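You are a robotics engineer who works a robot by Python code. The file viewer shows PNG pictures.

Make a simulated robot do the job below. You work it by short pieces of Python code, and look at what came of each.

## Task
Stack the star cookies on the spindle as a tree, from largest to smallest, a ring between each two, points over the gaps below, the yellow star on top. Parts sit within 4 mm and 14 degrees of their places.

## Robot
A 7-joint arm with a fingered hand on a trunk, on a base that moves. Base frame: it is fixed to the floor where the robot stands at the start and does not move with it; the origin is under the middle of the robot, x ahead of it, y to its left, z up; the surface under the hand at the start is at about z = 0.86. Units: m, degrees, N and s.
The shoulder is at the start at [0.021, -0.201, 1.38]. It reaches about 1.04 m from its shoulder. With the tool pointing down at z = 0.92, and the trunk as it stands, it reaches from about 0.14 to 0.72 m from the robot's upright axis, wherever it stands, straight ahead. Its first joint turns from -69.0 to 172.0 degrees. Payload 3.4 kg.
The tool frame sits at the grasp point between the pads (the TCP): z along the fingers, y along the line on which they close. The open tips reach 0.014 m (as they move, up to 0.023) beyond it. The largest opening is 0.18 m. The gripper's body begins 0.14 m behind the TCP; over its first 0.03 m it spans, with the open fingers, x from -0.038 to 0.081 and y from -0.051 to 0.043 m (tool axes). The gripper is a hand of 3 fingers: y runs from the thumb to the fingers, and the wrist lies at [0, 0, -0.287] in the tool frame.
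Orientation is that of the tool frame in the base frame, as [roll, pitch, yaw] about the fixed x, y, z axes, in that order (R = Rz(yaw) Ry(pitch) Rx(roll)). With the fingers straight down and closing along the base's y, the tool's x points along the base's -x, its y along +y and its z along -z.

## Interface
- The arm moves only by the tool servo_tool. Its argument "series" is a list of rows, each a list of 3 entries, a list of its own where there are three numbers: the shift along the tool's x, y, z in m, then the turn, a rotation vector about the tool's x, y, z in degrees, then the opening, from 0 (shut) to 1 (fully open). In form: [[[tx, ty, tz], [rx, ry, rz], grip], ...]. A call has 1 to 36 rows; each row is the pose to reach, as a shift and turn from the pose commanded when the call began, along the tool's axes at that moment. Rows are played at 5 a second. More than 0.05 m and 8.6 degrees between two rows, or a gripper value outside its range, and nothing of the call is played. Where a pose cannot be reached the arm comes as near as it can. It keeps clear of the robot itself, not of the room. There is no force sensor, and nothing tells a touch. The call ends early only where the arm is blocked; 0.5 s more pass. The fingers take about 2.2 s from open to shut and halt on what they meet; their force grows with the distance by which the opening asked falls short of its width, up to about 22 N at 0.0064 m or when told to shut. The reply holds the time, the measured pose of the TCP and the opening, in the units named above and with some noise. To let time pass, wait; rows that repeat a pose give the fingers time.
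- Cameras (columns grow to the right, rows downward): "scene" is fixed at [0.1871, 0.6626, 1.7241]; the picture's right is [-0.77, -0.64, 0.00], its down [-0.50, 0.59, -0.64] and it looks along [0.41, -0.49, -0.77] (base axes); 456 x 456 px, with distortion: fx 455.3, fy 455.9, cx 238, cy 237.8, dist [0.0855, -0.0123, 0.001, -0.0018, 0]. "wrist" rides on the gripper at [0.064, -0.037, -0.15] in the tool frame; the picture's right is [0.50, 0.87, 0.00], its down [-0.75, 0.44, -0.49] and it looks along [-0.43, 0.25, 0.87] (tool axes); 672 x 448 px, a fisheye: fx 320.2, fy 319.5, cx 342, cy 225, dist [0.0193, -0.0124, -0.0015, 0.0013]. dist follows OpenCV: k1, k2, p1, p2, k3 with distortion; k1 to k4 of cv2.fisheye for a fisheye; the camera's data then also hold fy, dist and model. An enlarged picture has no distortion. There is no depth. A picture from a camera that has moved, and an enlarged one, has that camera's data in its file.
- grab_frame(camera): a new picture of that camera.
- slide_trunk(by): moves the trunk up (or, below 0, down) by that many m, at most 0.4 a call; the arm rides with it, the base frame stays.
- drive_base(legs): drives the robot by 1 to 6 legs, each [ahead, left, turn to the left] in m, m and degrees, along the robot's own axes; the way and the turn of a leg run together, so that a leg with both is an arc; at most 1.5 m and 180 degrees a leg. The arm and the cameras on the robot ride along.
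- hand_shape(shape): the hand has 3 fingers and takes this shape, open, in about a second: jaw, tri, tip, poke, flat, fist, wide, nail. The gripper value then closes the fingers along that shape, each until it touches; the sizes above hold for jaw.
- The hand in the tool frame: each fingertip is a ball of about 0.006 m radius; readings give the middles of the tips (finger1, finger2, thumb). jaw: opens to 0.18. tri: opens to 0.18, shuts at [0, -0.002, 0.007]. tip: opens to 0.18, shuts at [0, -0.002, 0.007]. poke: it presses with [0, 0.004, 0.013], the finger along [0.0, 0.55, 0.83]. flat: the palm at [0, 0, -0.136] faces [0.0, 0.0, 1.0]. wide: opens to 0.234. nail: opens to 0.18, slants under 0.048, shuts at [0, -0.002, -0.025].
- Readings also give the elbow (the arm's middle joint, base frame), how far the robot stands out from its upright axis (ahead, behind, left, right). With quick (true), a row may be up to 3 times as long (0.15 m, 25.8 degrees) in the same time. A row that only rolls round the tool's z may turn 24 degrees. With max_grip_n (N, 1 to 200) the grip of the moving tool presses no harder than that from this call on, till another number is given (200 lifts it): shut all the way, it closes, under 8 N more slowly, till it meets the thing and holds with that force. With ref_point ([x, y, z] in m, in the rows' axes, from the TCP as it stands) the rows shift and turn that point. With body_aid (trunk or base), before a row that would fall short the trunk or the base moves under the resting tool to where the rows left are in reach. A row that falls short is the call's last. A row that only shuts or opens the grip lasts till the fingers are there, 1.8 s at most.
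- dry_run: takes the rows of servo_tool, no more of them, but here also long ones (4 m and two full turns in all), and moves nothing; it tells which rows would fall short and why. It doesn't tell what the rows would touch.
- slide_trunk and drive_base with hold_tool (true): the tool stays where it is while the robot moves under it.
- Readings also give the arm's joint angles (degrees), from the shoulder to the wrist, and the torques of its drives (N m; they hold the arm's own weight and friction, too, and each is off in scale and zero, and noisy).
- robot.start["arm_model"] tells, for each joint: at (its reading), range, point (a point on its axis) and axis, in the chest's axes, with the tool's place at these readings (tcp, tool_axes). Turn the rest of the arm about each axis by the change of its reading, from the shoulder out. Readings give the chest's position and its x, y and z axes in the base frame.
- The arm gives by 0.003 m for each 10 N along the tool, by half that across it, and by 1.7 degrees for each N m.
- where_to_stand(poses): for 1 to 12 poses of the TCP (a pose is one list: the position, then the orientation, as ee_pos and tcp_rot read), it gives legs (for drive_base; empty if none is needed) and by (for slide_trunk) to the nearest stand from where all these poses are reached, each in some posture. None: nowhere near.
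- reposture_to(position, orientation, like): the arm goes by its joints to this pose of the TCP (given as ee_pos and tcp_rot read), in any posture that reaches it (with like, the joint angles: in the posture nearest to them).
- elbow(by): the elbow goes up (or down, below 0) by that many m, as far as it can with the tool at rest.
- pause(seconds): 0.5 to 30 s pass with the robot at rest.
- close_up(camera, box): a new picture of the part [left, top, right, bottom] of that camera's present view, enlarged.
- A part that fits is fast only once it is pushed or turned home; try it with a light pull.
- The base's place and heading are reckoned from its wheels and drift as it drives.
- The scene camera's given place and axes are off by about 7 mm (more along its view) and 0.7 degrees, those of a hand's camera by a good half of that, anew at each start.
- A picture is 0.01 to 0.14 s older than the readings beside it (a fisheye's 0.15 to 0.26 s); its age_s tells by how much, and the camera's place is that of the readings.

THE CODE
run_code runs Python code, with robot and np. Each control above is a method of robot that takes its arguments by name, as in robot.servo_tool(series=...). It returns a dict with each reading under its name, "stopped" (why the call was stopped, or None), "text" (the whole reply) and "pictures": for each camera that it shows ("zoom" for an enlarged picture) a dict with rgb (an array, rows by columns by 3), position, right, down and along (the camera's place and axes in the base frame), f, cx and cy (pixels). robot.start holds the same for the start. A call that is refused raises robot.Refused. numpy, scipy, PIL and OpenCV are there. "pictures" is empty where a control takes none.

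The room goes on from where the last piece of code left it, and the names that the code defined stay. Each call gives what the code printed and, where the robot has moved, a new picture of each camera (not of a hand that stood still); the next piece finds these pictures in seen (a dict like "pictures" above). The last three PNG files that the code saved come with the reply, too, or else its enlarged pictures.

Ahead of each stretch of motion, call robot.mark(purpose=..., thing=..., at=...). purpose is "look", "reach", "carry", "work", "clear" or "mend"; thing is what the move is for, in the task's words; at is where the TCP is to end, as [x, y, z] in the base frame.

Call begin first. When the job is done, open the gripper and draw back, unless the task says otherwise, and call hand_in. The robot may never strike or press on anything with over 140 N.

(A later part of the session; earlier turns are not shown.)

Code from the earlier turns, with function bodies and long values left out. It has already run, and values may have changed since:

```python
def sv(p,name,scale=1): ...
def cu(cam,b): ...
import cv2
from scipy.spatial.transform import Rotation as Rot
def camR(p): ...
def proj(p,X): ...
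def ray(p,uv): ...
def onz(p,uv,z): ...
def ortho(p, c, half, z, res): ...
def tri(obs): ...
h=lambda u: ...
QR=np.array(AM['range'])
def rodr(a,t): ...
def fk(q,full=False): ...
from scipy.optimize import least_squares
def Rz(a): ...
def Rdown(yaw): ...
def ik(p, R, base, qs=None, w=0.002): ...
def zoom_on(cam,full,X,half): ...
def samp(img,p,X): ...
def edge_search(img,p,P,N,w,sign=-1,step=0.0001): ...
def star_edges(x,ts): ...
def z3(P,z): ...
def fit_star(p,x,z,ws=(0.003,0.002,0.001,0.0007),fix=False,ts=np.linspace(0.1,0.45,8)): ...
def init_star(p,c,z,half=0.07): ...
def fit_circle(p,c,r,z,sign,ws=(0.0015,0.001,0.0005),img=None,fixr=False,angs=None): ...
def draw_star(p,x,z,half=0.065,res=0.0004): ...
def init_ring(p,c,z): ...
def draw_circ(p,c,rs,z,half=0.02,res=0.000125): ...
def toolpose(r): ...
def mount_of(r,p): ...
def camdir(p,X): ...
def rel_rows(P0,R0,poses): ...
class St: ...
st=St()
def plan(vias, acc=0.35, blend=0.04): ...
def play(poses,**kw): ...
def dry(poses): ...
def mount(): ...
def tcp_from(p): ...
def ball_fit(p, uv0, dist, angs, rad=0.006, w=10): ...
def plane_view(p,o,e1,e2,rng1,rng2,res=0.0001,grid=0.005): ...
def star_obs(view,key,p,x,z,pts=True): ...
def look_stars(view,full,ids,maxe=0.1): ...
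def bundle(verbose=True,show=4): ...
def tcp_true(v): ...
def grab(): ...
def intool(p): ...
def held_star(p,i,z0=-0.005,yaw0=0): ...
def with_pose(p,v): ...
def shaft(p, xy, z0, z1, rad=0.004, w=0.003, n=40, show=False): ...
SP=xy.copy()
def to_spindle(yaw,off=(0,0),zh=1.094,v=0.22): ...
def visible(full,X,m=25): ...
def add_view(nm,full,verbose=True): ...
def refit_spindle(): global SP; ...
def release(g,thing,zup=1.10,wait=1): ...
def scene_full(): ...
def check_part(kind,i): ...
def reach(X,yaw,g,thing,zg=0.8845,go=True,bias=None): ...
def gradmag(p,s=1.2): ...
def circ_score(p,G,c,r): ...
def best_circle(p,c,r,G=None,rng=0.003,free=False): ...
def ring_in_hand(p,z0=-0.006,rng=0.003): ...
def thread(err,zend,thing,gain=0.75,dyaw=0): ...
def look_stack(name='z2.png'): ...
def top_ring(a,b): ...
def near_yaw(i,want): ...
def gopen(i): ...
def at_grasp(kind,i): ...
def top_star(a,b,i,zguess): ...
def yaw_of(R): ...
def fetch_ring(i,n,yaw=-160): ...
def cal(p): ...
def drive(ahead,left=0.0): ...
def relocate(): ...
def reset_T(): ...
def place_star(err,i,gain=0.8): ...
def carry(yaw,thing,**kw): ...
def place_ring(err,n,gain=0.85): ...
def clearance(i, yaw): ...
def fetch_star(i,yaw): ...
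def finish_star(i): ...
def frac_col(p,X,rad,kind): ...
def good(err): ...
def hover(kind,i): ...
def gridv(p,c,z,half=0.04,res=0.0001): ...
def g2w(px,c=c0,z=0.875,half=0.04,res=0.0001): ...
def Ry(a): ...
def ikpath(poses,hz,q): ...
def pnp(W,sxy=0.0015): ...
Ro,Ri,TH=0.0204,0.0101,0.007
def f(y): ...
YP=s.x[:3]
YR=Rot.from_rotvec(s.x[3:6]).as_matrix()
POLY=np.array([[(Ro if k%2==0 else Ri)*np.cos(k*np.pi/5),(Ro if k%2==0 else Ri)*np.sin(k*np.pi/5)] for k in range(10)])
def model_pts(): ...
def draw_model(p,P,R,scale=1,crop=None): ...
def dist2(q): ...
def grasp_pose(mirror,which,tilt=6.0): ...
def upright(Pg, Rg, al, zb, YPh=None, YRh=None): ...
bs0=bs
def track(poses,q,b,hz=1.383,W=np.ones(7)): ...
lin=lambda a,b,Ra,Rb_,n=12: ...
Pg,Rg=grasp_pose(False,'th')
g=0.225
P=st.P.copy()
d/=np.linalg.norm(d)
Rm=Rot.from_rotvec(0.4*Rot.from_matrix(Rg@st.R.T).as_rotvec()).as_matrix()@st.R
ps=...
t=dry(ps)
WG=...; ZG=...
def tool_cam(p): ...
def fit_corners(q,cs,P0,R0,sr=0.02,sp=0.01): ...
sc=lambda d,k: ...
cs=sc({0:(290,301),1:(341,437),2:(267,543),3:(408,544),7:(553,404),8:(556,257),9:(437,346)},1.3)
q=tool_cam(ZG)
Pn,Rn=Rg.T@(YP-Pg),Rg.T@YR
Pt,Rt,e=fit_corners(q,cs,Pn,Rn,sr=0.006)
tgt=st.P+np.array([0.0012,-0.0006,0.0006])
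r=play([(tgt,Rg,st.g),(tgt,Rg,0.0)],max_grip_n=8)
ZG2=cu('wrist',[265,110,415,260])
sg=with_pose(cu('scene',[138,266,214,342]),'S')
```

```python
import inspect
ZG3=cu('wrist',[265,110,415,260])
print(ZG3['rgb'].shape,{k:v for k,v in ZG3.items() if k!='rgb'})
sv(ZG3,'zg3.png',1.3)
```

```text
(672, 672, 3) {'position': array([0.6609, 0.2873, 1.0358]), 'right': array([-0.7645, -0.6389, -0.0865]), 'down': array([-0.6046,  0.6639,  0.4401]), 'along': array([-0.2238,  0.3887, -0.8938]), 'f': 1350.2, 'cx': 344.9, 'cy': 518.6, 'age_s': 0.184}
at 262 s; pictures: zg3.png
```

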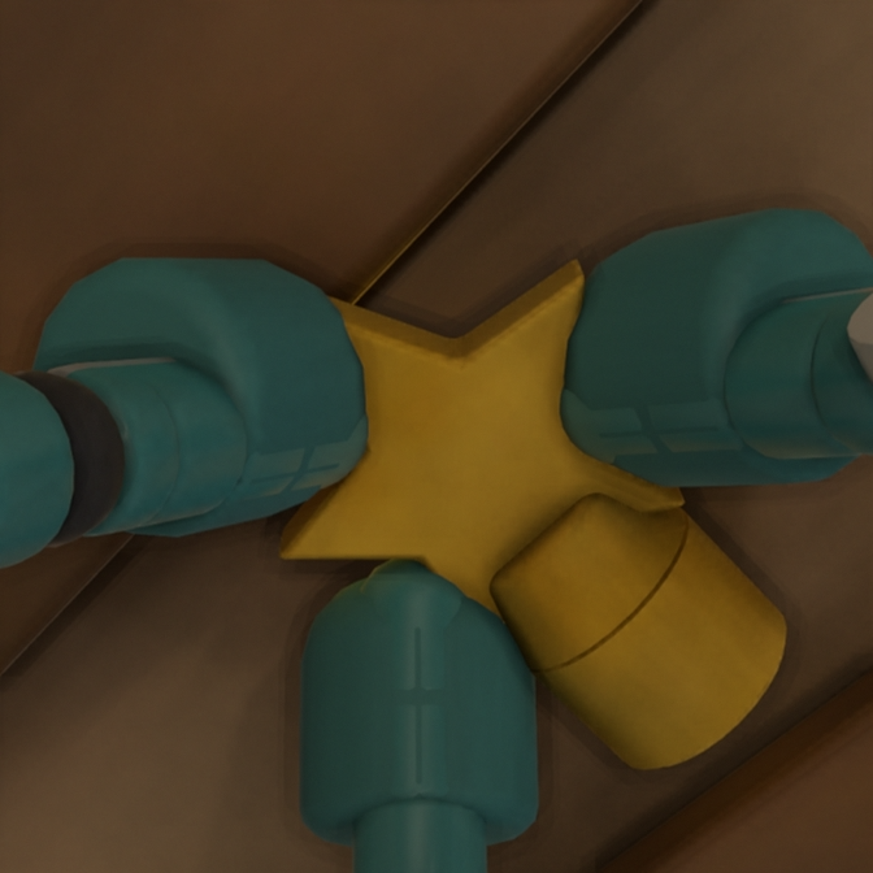

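```python
q=tool_cam(ZG3)
cs=sc({2:(281,558),8:(583,278),9:(460,360),6:(683,504),3:(425,558)},1.3)
P1,R1,e=fit_corners(q,cs,Pt,Rt,sr=0.04,sp=0.002)
print(P1*1e3,e,Rot.from_matrix(R1@Rt.T).as_rotvec(degrees=True), Pt*1e3)
from PIL import Image
Image.fromarray(draw_model(q,P1,R1,1.3)).save('m.png')
YPh,YRh=P1,R1
print(np.round(R1,3))
for al in (70,75,80):
    pf,Rf=upright(Pg,Rg,al,1.085,YPh,YRh); print(al,pf,Rot.from_matrix(Rf).as_euler('xyz',degrees=True),np.degrees(np.linalg.norm(Rot.from_matrix(Rf@st.R.T).as_rotvec())), Rf.round(2).T)
```

```text
[5.85745832 1.10641326 6.45705274] 2.1593067212994015 [ 1.61393061 -2.69141903  2.30160027] [ 6.73045549 -1.33632524  5.79680575]
[[ 0.277 -0.96   0.046]
 [-0.96  -0.278 -0.024]
 [ 0.036 -0.038 -0.999]]
70 [0.52426288 0.15449007 1.11890907] [-87.85583512 -16.06809499 -22.75735449] 107.9626562595147 [[ 0.89 -0.37  0.28]
 [ 0.27 -0.07 -0.96]
 [ 0.38  0.93  0.04]]
75 [0.52461712 0.15381368 1.11890907] [-87.85583512 -16.06809499 -17.75735449] 110.68751826311835 [[ 0.92 -0.29  0.28]
 [ 0.27 -0.05 -0.96]
 [ 0.29  0.95  0.04]]
80 [0.52502896 0.15317074 1.11890907] [-87.85583512 -16.06809499 -12.75735449] 113.51666864518712 [[ 0.94 -0.21  0.28]
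 [ 0.28 -0.02 -0.96]
 [ 0.21  0.98  0.04]]
at 262 s; pictures: m.png
```

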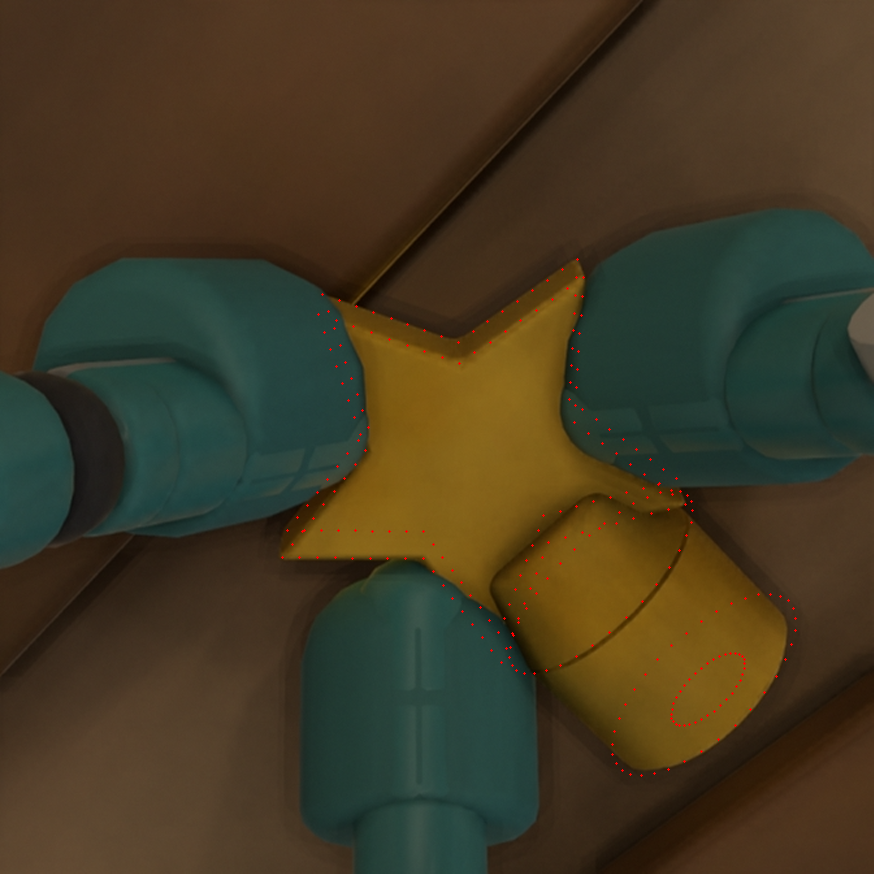

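```python
robot.mark(purpose='carry',thing='yellow star',at=[0.5246,0.1538,1.087])
ps=plan([(st.P+[0,0,0.008],st.R,0,0.02,0.003),(st.P+[0,0,0.03],st.R,0,0.06)])
play(ps,max_grip_n=8)
ZG4=cu('wrist',[265,110,415,260])
Image.fromarray(draw_model(tool_cam(ZG4),P1,R1,1.3)).save('m.png')
```

```text
4 rows t 263.8 stopped None pos [0.6279 0.3479 0.9116] err mm [-2.4 -0.5 -0.4] rot [-174.2, -0.4, -80.4] gap 0.0222
  tips [[0.0189, 0.0096, 0.0077], [-0.0099, 0.0063, 0.0063], [-0.0002, -0.0126, 0.0054]] q [65.9, 40.3, -87.1, 94.3, 65.2, -82.2, -58.3] elbow [0.7462, 0.0145, 1.2758]
  EXTRA {"joints allow a turn about the tool's z of": [300.0, -110.0]}
at 264 s; pictures: scene, wrist, m.png
```

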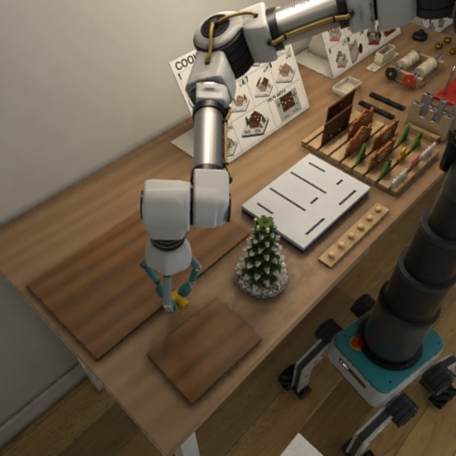

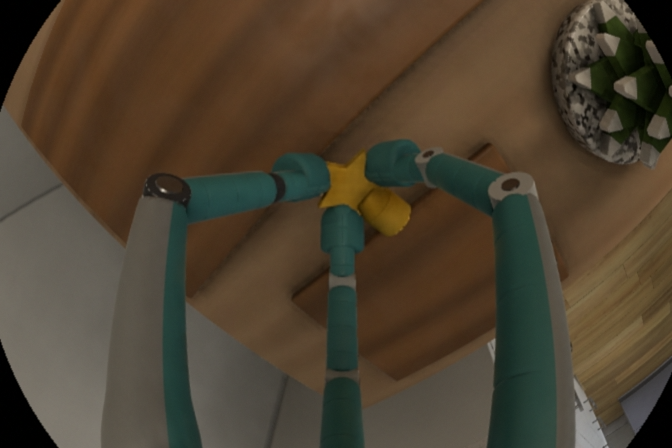

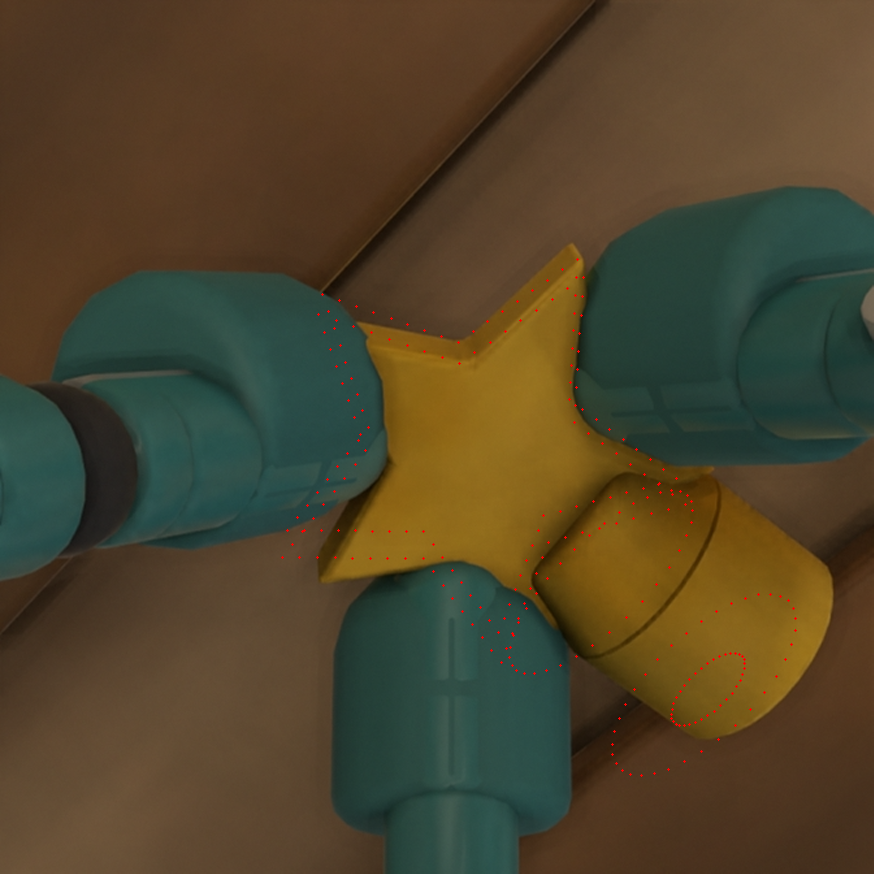

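```python
import time
time.sleep(1.5)
ZG5=cu('wrist',[265,110,415,260])
q=tool_cam(ZG5)
cs=sc({2:(321,581),8:(583,260),9:(475,363),6:(714,471),3:(462,561),0:(368,340)},1.3)
cs.pop(0)
P2,R2,e=fit_corners(q,cs,P1,R1,sr=0.08,sp=0.003)
print(P2*1e3,e,Rot.from_matrix(R2@R1.T).as_rotvec(degrees=True))
Image.fromarray(draw_model(q,P2,R2,1.3)).save('m.png')
r=robot.grab_frame(camera='scene'); print(r['fingertips'],r['clock'],r['ee_pos'])
```

```text
[7.05004515 3.07406805 6.87622149] 1.6413533377402132 [ 3.13619845 -2.92087876 -7.00795664]
Traceback (most recent call last):
  File "code77", line 11, in <module>
    r=robot.grab_frame(camera='scene'); print(r['fingertips'],r['clock'],r['ee_pos'])
                                              ~^^^^^^^^^^^^^^
KeyError: 'fingertips'
at 264 s; pictures: m.png
```

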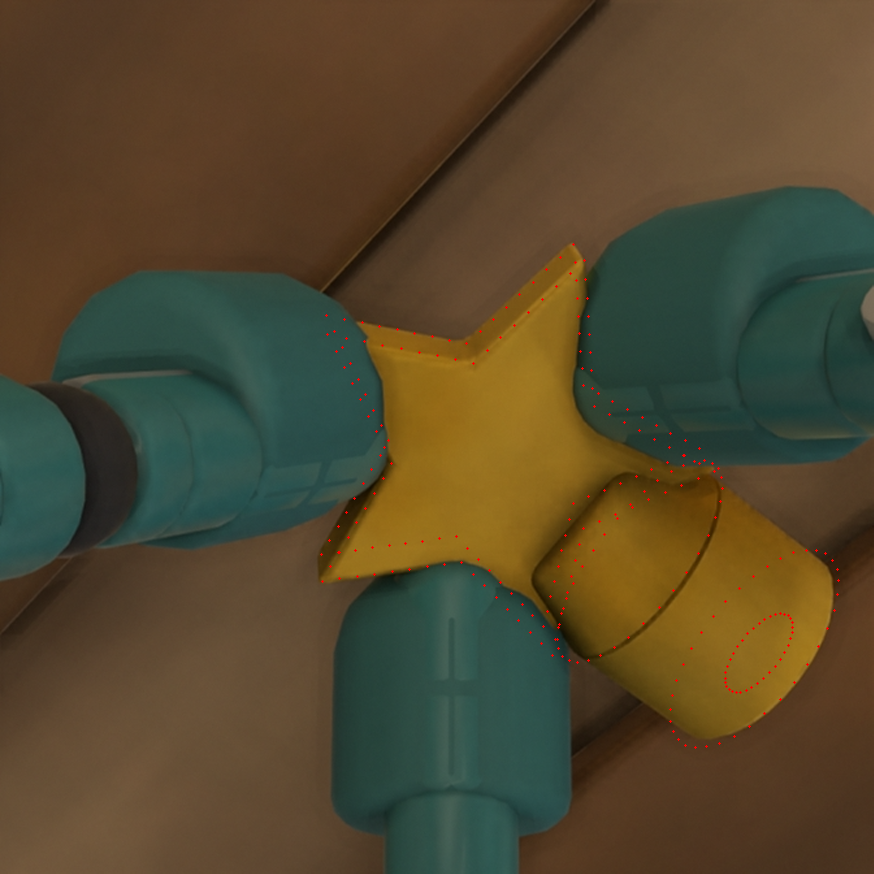

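```python
YPh,YRh=P2,R2
q0=np.array(st.last['joint angles']); b0_=np.array(st.last['robot x, y, heading'])
hd=np.radians(b0_[2]); 
def sim(al,back,frac,zl=1.14):
    pf,Rf=upright(Pg,Rg,al,1.095,YPh,YRh)
    rv=Rot.from_matrix(Rf@st.R.T).as_rotvec()
    Rm=Rot.from_rotvec(rv*frac).as_matrix()@st.R; pm=np.r_[st.P[:2],zl]
    T1=track(lin(st.P,pm,st.R,Rm),q0,b0_)
    d=np.array([np.cos(hd),np.sin(hd),0])*back
    b1=b0_+[d[0],d[1],0]
    T2=track(lin(pm+d,pf,Rm,Rf,20),T1[-1][0],b1)
    print('al',al,'back',back,'frac',frac,'rot',np.degrees(np.linalg.norm(rv)).round(1),'after drive tcp',(pm+d).round(3),'pf',pf.round(3))
    for T in (T1[-1],T2[len(T2)//2],T2[-1]): print('   ',T[0].round(0),round(T[1],4),T[2].round(3),T[3].round(3))
    print('   maxerr',max(t[1] for t in T1+T2))
    return pf,Rf,pm,Rm
for al in (70,78,85): sim(al,-0.28,0.3)
print(QR)
```

```text
al 70 back -0.28 frac 0.3 rot 101.0 after drive tcp [0.559 0.078 1.14 ] pf [0.523 0.155 1.132]
    [  68.   18. -100.   93.   32.  -86.  -78.] 0.0 [0.779 0.008 1.385] [0.509 0.257 1.384]
    [  65.   12. -121.   96.  -12.  -87.  -79.] 0.0 [ 0.689 -0.239  1.356] [ 0.375 -0.079  1.264]
    [  63.    8. -140.   82.  -48.  -84.  -80.] 0.0 [ 0.672 -0.222  1.336] [ 0.398 -0.104  1.133]
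   maxerr 9.958739484389382e-06
al 78 back -0.28 frac 0.3 rot 105.2 after drive tcp [0.559 0.078 1.14 ] pf [0.523 0.154 1.132]
    [  68.   19. -100.   94.   30.  -84.  -79.] 0.0 [ 0.785 -0.002  1.383] [0.515 0.247 1.383]
    [  63.   17. -120.   98.  -19.  -81.  -83.] 0.0 [ 0.707 -0.266  1.348] [ 0.397 -0.097  1.262]
    [  60.   16. -137.   82.  -59.  -72.  -82.] 0.0 [ 0.703 -0.265  1.326] [ 0.436 -0.12   1.133]
   maxerr 8.1933000618542e-08
al 85 back -0.28 frac 0.3 rot 109.1 after drive tcp [0.559 0.078 1.14 ] pf [0.524 0.153 1.132]
    [  68.   21. -100.   95.   29.  -82.  -81.] 0.0 [ 0.791 -0.011  1.381] [0.522 0.239 1.383]
    [  61.   22. -119.   99.  -24.  -75.  -86.] 0.0 [ 0.722 -0.292  1.34 ] [ 0.418 -0.11   1.26 ]
    [  57.   22. -132.   81.  -68.  -61.  -82.] 0.0 [ 0.724 -0.304  1.317] [ 0.47  -0.129  1.133]
   maxerr 9.306872046205363e-08
[[ -66.  170.]
 [ -23.  147.]
 [-147.  147.]
 [   2.  144.]
 [-164.  164.]
 [-115.  115.]
 [-172.  172.]]
at 264 s; pictures: none, as the robot has not moved
```

```python
pf,Rf,pm,Rm=sim(75,-0.28,0.3)
ps=plan([(pm,Rm,0,0.16)])
print(dry(ps))
```

```text
al 75 back -0.28 frac 0.3 rot 103.6 after drive tcp [0.559 0.078 1.14 ] pf [0.523 0.154 1.132]
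    [  68.   19. -100.   94.   31.  -84.  -79.] 0.0 [7.830e-01 1.000e-03 1.384e+00] [0.513 0.251 1.383]
    [  64.   15. -121.   97.  -16.  -83.  -81.] 0.0 [ 0.7   -0.256  1.351] [ 0.388 -0.09   1.263]
    [  62.   13. -138.   82.  -55.  -77.  -81.] 0.0 [ 0.692 -0.248  1.33 ] [ 0.421 -0.114  1.133]
   maxerr 7.749722098750281e-08
every row is in reach
at 264 s; pictures: scene, wrist
```

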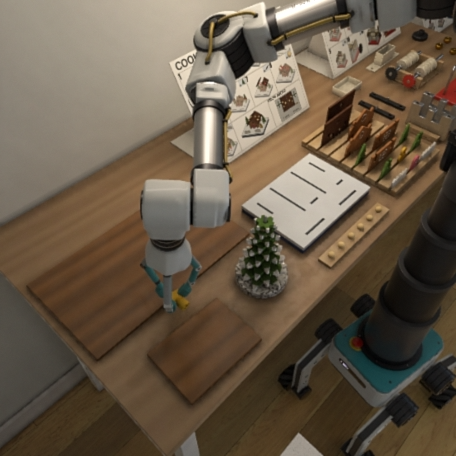

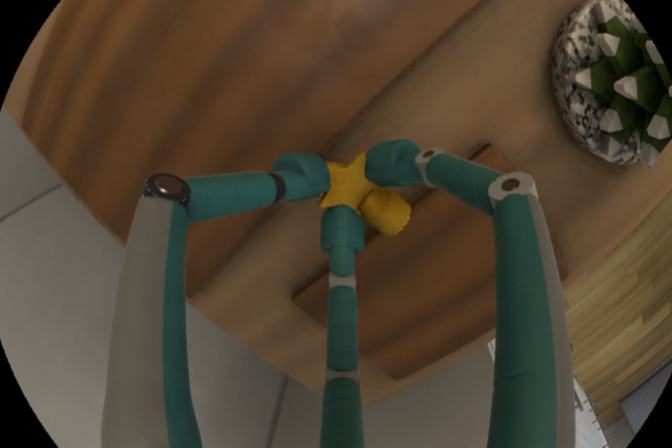

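```python
robot.mark(purpose='carry',thing='yellow star',at=[0.523,0.154,1.089])
play(ps)
ZG6=cu('wrist',[265,110,415,260])
Image.fromarray(draw_model(tool_cam(ZG6),P2,R2,1.3)).save('m.png')
print(st.last['text'])
```

```text
10 rows t 266.5 stopped None pos [0.6302 0.3478 1.1409] err mm [-0.1 -0.6  0.9] rot [-148.9, 7.1, -62.3] gap 0.0224
  tips [[0.0184, 0.0106, 0.0077], [-0.0101, 0.0064, 0.0056], [-0.0003, -0.0136, 0.0058]] q [81.3, 46.6, -88.3, 123.5, 52.5, -101.3, -56.7] elbow [0.7813, 0.0045, 1.3615]
  EXTRA {"joints allow a turn about the tool's z of": [240.0, -120.0]}
clock: 266.5
ee_pos: [0.6302, 0.3478, 1.1409]
tcp_rot: [-148.9, 7.1, -62.3]
finger_gap: 0.0224
shape: jaw
fingertips: [[0.0184, 0.0106, 0.0077], [-0.0101, 0.0064, 0.0056], [-0.0003, -0.0136, 0.0058]]
joint angles: [81.3, 46.6, -88.3, 123.5, 52.5, -101.3, -56.7]
joint torques: [18.93, 0.71, 7.92, 1.38, -0.87, -0.28, 0.4]
elbow: [0.7813, 0.0045, 1.3615]
joints allow a turn about the tool's z of: [240.0, -120.0]
trunk travel left (down, up): [-0.508, 0.035]
robot x, y, heading: [0.2591, -0.1707, 75.2]
stands out: [0.618, 0.286, 0.27, 0.533]
chest position: [0.2626, -0.1699, 1.4039]
chest axes: [[0.257, 0.9664, -0.0036], [-0.9664, 0.257, 0.0041], [0.0049, 0.0024, 1.0]]
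at 266 s; pictures: scene, wrist, m.png
```

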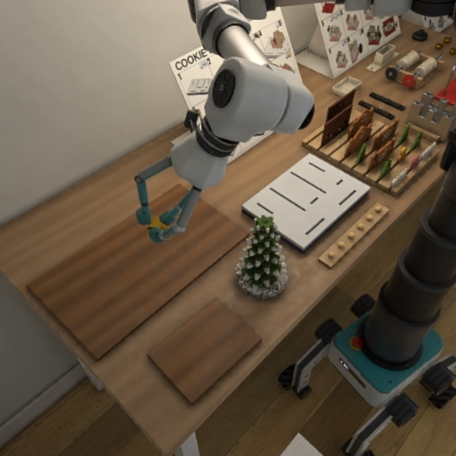

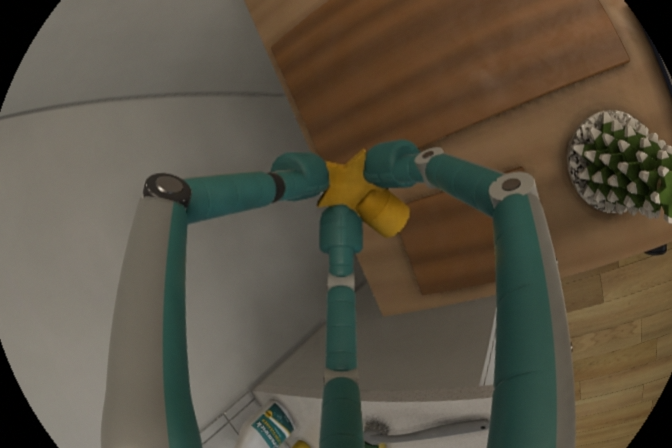

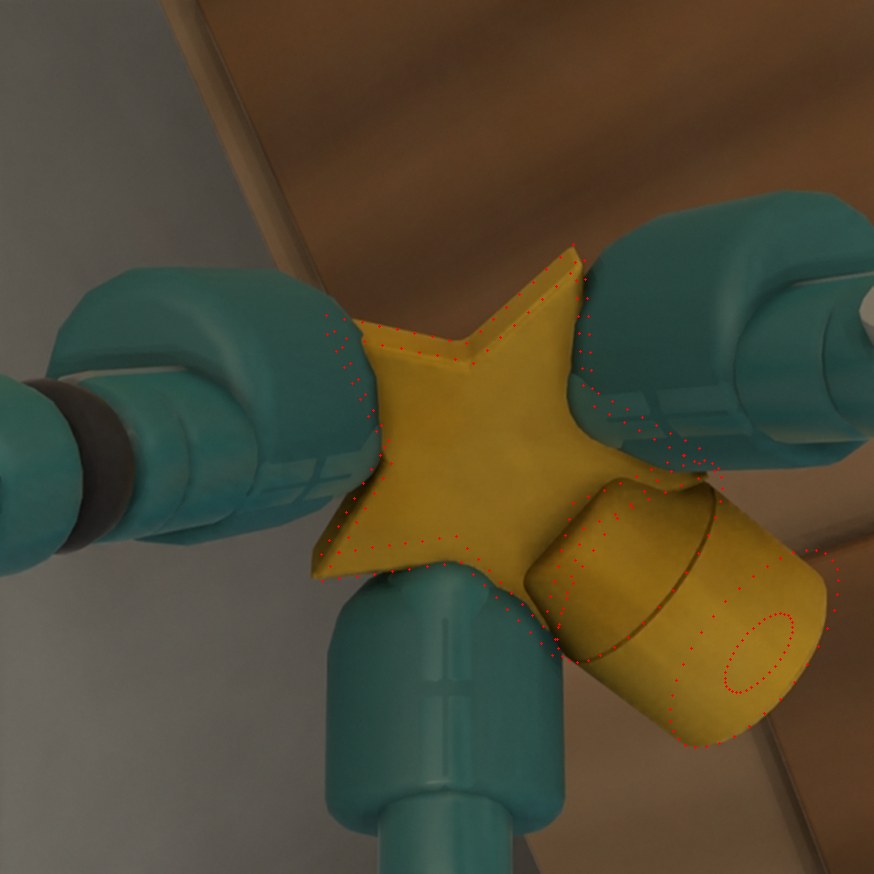

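```python
q0=np.array(robot.start['arm_model']['at'])
qn=np.array(st.last['joint angles']); bn=np.array(st.last['robot x, y, heading'])
print(track([(st.P,st.R)],qn,bn))
qc=tool_cam(ZG6)
cs=sc({2:(313,577),8:(582,264),9:(470,362),6:(708,476),3:(452,562)},1.3)
P3,R3,e=fit_corners(qc,cs,P2,R2,sr=0.04,sp=0.003); print(P3*1e3,e,Rot.from_matrix(R3@R2.T).as_rotvec(degrees=True))
YPh,YRh=P3,R3
def sim2(al,back):
    pf,Rf=upright(Pg,Rg,al,1.095,YPh,YRh)
    d=np.array([np.cos(hd),np.sin(hd),0])*back
    b1=bn+[d[0],d[1],0]
    TT=track(lin(st.P+d,pf,st.R,Rf,20),qn,b1)
    print('al',al,'back',back,'rot',np.degrees(np.linalg.norm(Rot.from_matrix(Rf@st.R.T).as_rotvec())).round(1),'after drive tcp',(st.P+d).round(3),'pf',pf.round(3))
    for T in (TT[len(TT)//2],TT[-1]): print('   ',T[0].round(0),round(T[1],4),T[2].round(3),T[3].round(3))
    print('   maxerr',max(t[1] for t in TT), 'q6 min',min(t[0][5] for t in TT))
for al in (70,78,85):
    for back in (-0.24,-0.28): sim2(al,back)
```

```text
[(array([  82.51312851,   47.18324291,  -87.16404926,  123.29777969,
         54.18925501, -101.49560804,  -58.03689948]), np.float64(1.6273737806766764e-07), array([0.78076134, 0.0016465 , 1.35108335]), array([0.51276846, 0.25100541, 1.38329985]))]
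[6.71817998 2.60344218 6.85551411] 0.7701234470785039 [-0.21056323  0.21018095  1.32468538]
al 70 back -0.24 rot 70.9 after drive tcp [0.569 0.116 1.14 ] pf [0.523 0.155 1.131]
    [  80.   44. -110.  129.    9. -103.  -61.] 0.0 [ 0.706 -0.218  1.321] [ 0.383 -0.063  1.263]
    [  78.   41. -131.  117.  -28. -100.  -63.] 0.0 [ 0.697 -0.21   1.305] [ 0.399 -0.104  1.132]
   maxerr 9.993365339660973e-06 q6 min -103.1332465053725
al 70 back -0.28 rot 70.9 after drive tcp [0.559 0.078 1.14 ] pf [0.523 0.155 1.131]
    [  80.   43. -109.  125.   10. -100.  -62.] 0.0 [ 0.693 -0.252  1.323] [ 0.378 -0.081  1.263]
    [  79.   40. -128.  111.  -26.  -94.  -63.] 0.0 [ 0.683 -0.243  1.306] [ 0.399 -0.104  1.132]
   maxerr 9.852851477376562e-06 q6 min -101.74803928813505
al 78 back -0.24 rot 75.1 after drive tcp [0.569 0.116 1.14 ] pf [0.523 0.154 1.131]
    [  78.   47. -110.  130.    5.  -98.  -63.] 0.0 [ 0.72  -0.239  1.318] [ 0.399 -0.077  1.261]
    [  76.   48. -128.  117.  -38.  -87.  -64.] 0.0 [ 0.724 -0.253  1.302] [ 0.437 -0.12   1.132]
   maxerr 1.8258916775832897e-09 q6 min -101.36298205985673
al 78 back -0.28 rot 75.1 after drive tcp [0.559 0.078 1.14 ] pf [0.523 0.154 1.131]
    [  79.   47. -109.  127.    6.  -95.  -64.] 0.0 [ 0.707 -0.272  1.32 ] [ 0.395 -0.095  1.261]
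    [  77.   47. -125.  112.  -36.  -82.  -63.] 0.0 [ 0.709 -0.282  1.304] [ 0.437 -0.12   1.132]
   maxerr 1.6682326627271864e-09 q6 min -101.20327964350079
al 85 back -0.24 rot 79.1 after drive tcp [0.569 0.116 1.14 ] pf [0.524 0.153 1.131]
    [  77.   51. -110.  131.    1.  -93.  -65.] 0.0 [ 0.731 -0.259  1.316] [ 0.415 -0.088  1.26 ]
    [  74.   55. -125.  117.  -46.  -76.  -63.] 0.0 [ 0.743 -0.291  1.302] [ 0.472 -0.13   1.132]
   maxerr 4.9144063866655366e-09 q6 min -101.01000408981804
al 85 back -0.28 rot 79.1 after drive tcp [0.559 0.078 1.14 ] pf [0.524 0.153 1.131]
    [  77.   50. -109.  128.    3.  -90.  -66.] 0.0 [ 0.717 -0.291  1.318] [ 0.41  -0.107  1.26 ]
    [  74.   53. -122.  111.  -43.  -71.  -62.] 0.0 [ 0.727 -0.316  1.302] [ 0.472 -0.13   1.132]
   maxerr 5.315809781397226e-09 q6 min -100.85061991513896
at 266 s; pictures: none, as the robot has not moved
```

```python
robot.mark(purpose='carry',thing='yellow star',at=[0.523,0.154,1.089])
r=drive(-0.28)
print(st.P, r['text'])
pf,Rf=upright(Pg,Rg,78,1.095,YPh,YRh)
ps=plan([(pf,Rf,0,0.17)])
print(dry(ps))
```

```text
[ 0.2591 -0.1707 75.2   ] [ 0.1848 -0.4428 75.1   ] None None [0.5564, 0.0776, 1.1401] [-148.8, 7.2, -62.1] 268.7
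[0.55722921 0.07557489 1.14      ] clock: 268.7
ee_pos: [0.5564, 0.0776, 1.1401]
tcp_rot: [-148.8, 7.2, -62.1]
finger_gap: 0.0217
shape: jaw
fingertips: [[0.0184, 0.0106, 0.0077], [-0.0101, 0.0064, 0.0056], [-0.0003, -0.0136, 0.0058]]
joint angles: [81.3, 46.6, -88.4, 123.5, 52.3, -101.4, -56.7]
joint torques: [19.69, 1.01, 8.43, 1.88, -0.96, -0.31, 0.37]
elbow: [0.7033, -0.2687, 1.3627]
trunk travel left (down, up): [-0.51, 0.032]
robot x, y, heading: [0.1848, -0.4428, 75.1]
stands out: [0.618, 0.286, 0.27, 0.533]
chest position: [0.191, -0.4429, 1.4046]
chest axes: [[0.2559, 0.9667, -0.0031], [-0.9667, 0.256, 0.0042], [0.0048, 0.0019, 1.0]]
every row is in reach
at 269 s; pictures: scene, wrist
```

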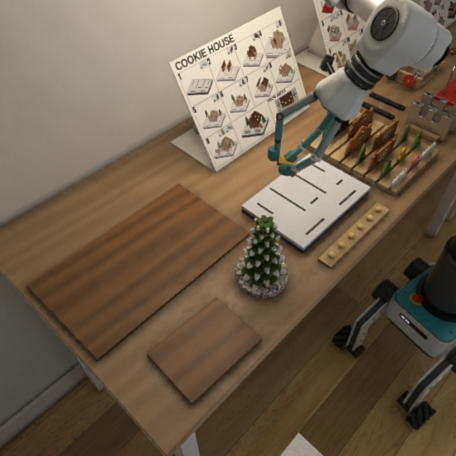

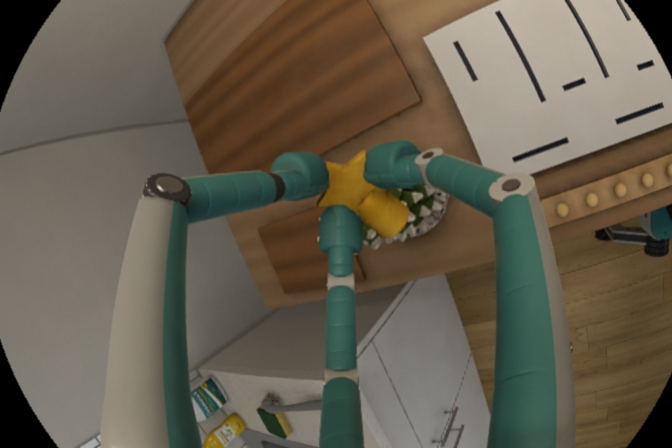

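```python
play(ps)
time.sleep(1.0)
ZG7=cu('wrist',[265,110,415,260])
Image.fromarray(draw_model(tool_cam(ZG7),P3,R3,1.3)).save('m.png')
SS1=cu('scene',[224,160,312,248]); sv(SS1,'s1.png',1.5)
ZW1=cu('wrist',[300,130,520,350]); sv(ZW1,'w1.png',1.3)
```

```text
16 rows t 272.5 stopped None pos [0.5227 0.1556 1.1311] err mm [-0.7  1.8  0. ] rot [-90.4, -10.2, -17.3] gap 0.0218
  tips [[0.0184, 0.0106, 0.0077], [-0.0101, 0.0064, 0.0056], [-0.0003, -0.0136, 0.0058]] q [73.1, 46.4, -122.9, 109.8, -37.5, -81.9, -64.1] elbow [0.7016, -0.2829, 1.302]
  EXTRA {"joints allow a turn about the tool's z of": [340.0, -120.0]}
at 273 s; pictures: scene, wrist, m.png, s1.png, w1.png
```

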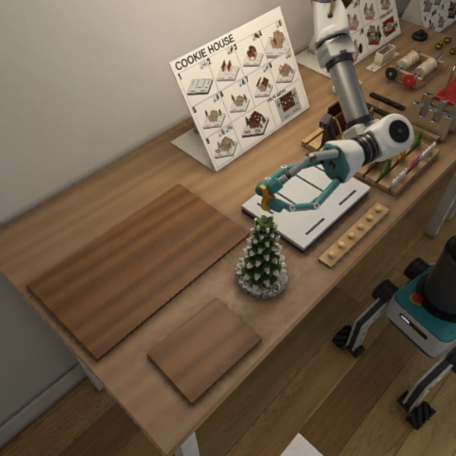

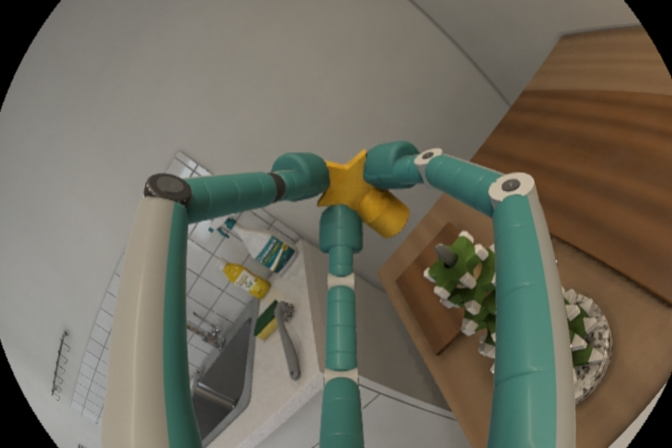

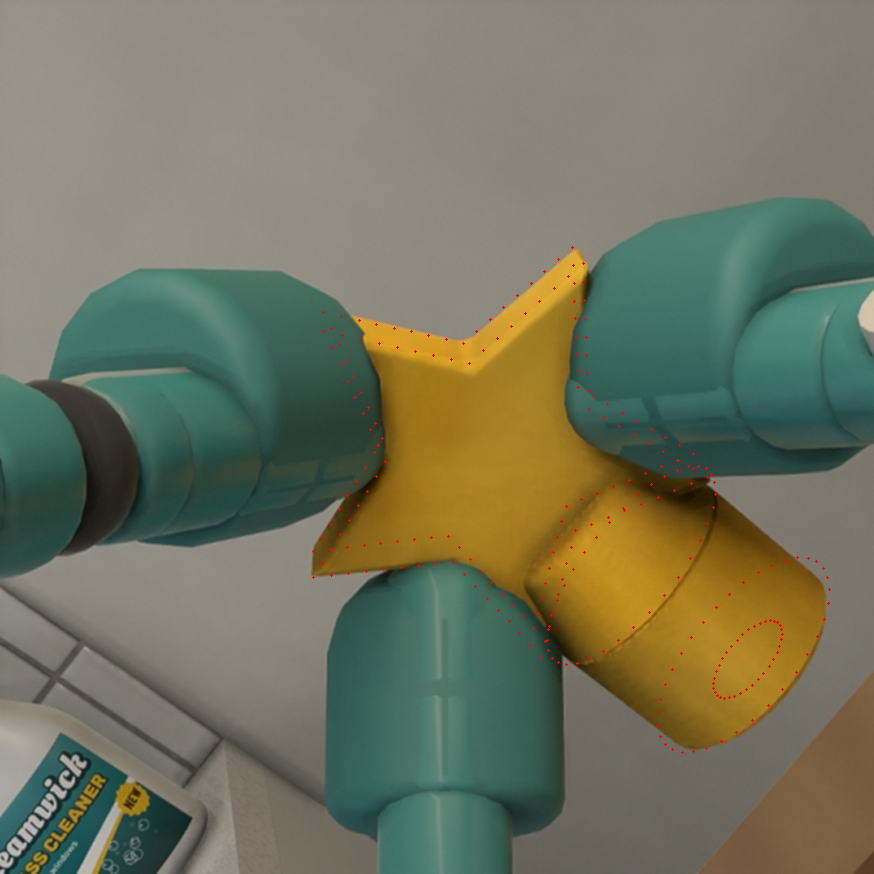

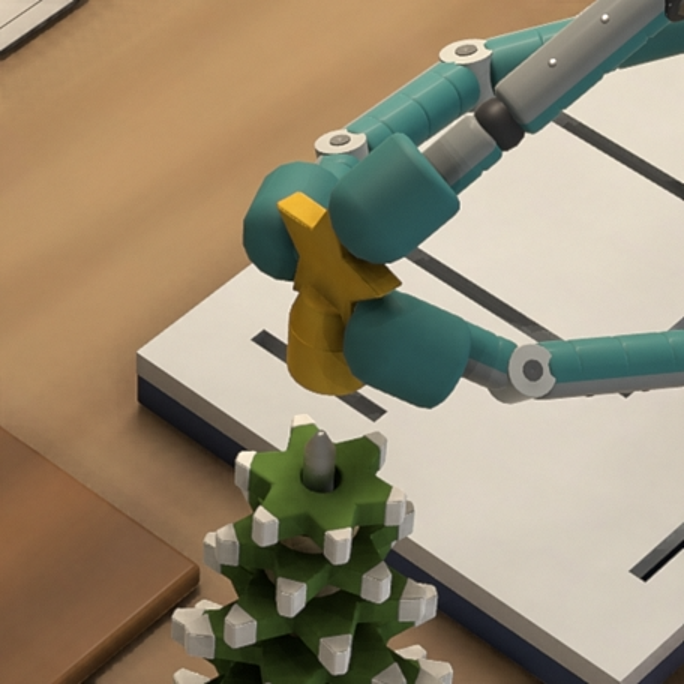

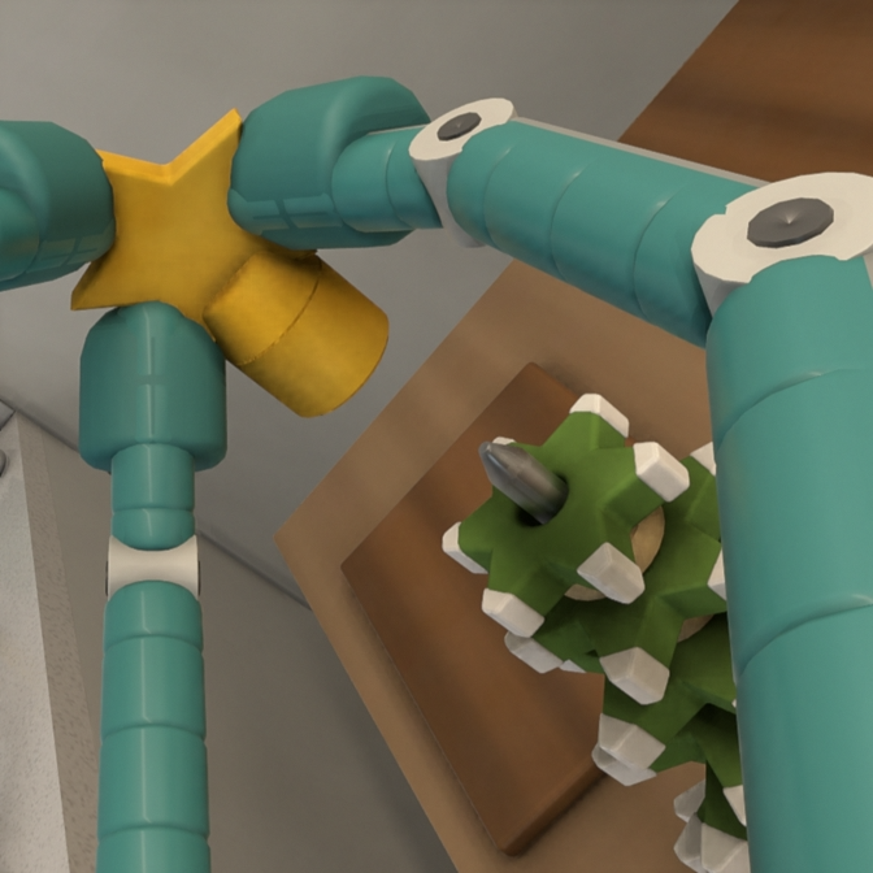

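```python
SS2=with_pose(cu('scene',[228,172,304,248]),'S')
Pw=st.P+st.R@P3; Rw=st.R@R3
im=draw_model(SS2,Pw,Rw,2)
for z in np.arange(1.0515,1.068,0.002):
    u=(proj(SS2,np.r_[SP,z])+.5)*2-.5; cv2.circle(im,(int(round(u[0])),int(round(u[1]))),1,(0,0,255),-1)
Image.fromarray(im).save('s2.png')
ZW2=cu('wrist',[350,170,490,310]); qw=tool_cam(ZW2)
im=draw_model(qw,P3,R3,1.4)
for z in np.arange(1.0515,1.068,0.002):
    u=(proj(qw,st.R.T@(np.r_[SP,z]-st.P))+.5)*1.4-.5; cv2.circle(im,(int(round(u[0])),int(round(u[1]))),1,(0,0,255),-1)
Image.fromarray(im).save('w2.png')
print(SS2['rgb'].shape,ZW2['rgb'].shape)
```

```text
(456, 456, 3) (672, 672, 3)
at 273 s; pictures: s2.png, w2.png
```

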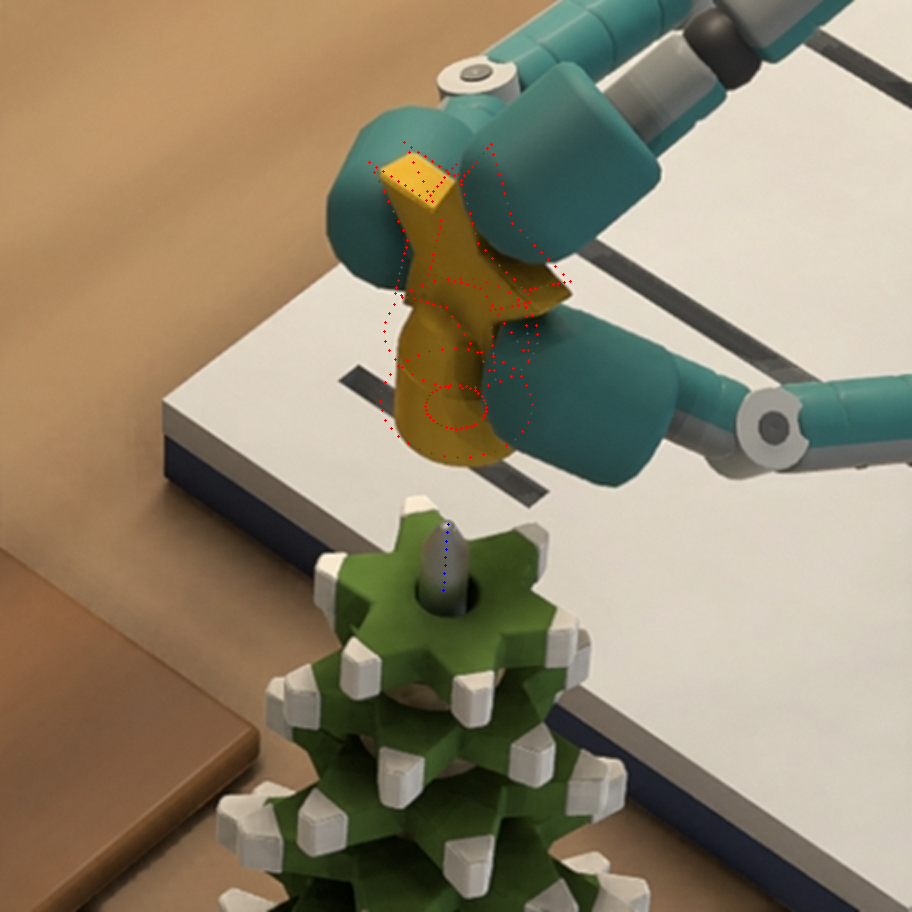

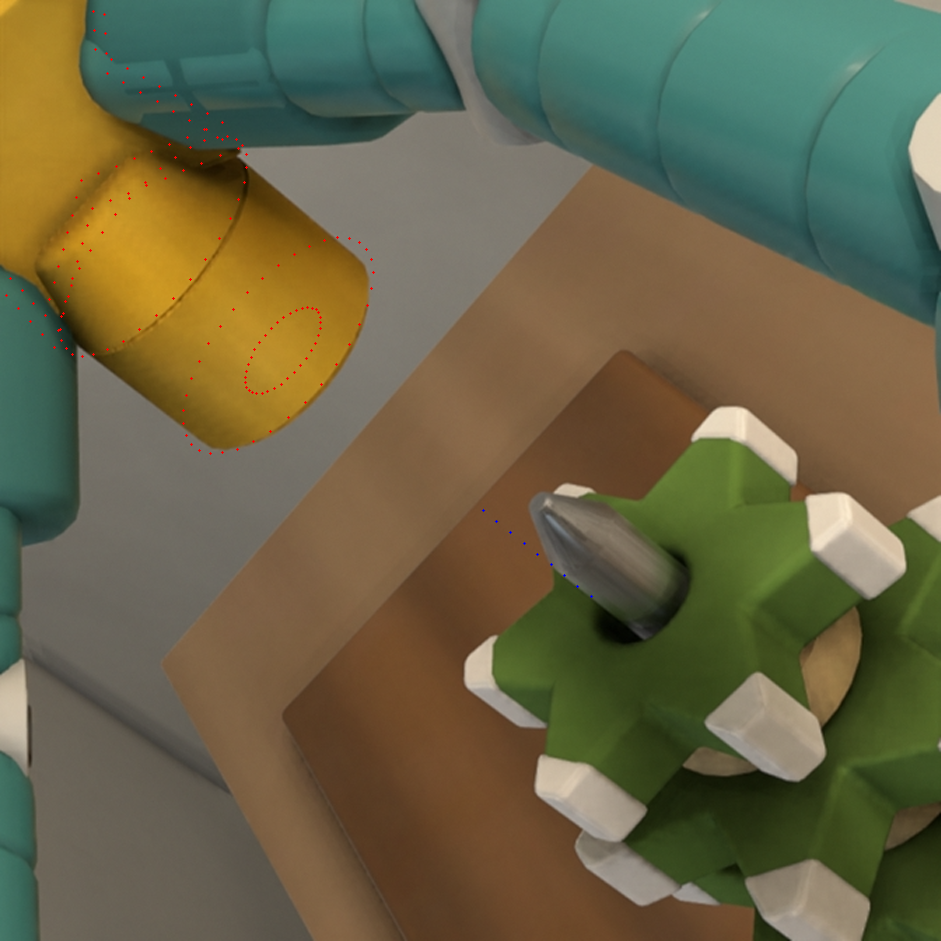

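```python
def yellow_edges(p,poly_uv):
    rgb=p['rgb']; k=3
    big=cv2.resize(rgb,None,fx=k,fy=k,interpolation=cv2.INTER_CUBIC).astype(float)
    y=(big[...,0]-big[...,2])/(big[...,0]+big[...,2]+10)
    m=((y>0.5)&(big[...,1]>0.55*big[...,0])&(big[...,1]<0.95*big[...,0])).astype(np.uint8)
    m=cv2.morphologyEx(m,cv2.MORPH_OPEN,np.ones((5,5),np.uint8)); m=cv2.morphologyEx(m,cv2.MORPH_CLOSE,np.ones((7,7),np.uint8))
    cs_,_=cv2.findContours(m,cv2.RETR_EXTERNAL,cv2.CHAIN_APPROX_NONE); c=max(cs_,key=cv2.contourArea)[:,0].astype(float)
    c=(c+.5)/k-.5
    poly=np.array(poly_uv,np.float32)
    return np.array([u for u in c[::6] if cv2.pointPolygonTest(poly,(float(u[0]),float(u[1])),False)>=0])
Es=yellow_edges(SS2,np.array([(370,365),(440,365),(500,450),(520,480),(370,480)])/2)
Ew=yellow_edges(ZW2,np.array([(265,165),(420,200),(420,480),(150,480),(95,350)])/1.4)
def show(p,E,k,name,extra=None):
    im=cv2.resize(p['rgb'],None,fx=k,fy=k,interpolation=cv2.INTER_CUBIC).copy()
    for u in (E+.5)*k-.5: cv2.circle(im,(int(round(u[0])),int(round(u[1]))),1,(255,0,255),-1)
    if extra is not None:
        for u in (extra+.5)*k-.5: cv2.circle(im,(int(round(u[0])),int(round(u[1]))),1,(0,0,255),-1)
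    Image.fromarray(im).save(name)
show(SS2,Es,2,'s2.png'); show(ZW2,Ew,1.4,'w2.png'); print(len(Es),len(Ew))
```

```text
43 167
at 273 s; pictures: s2.png, w2.png
```

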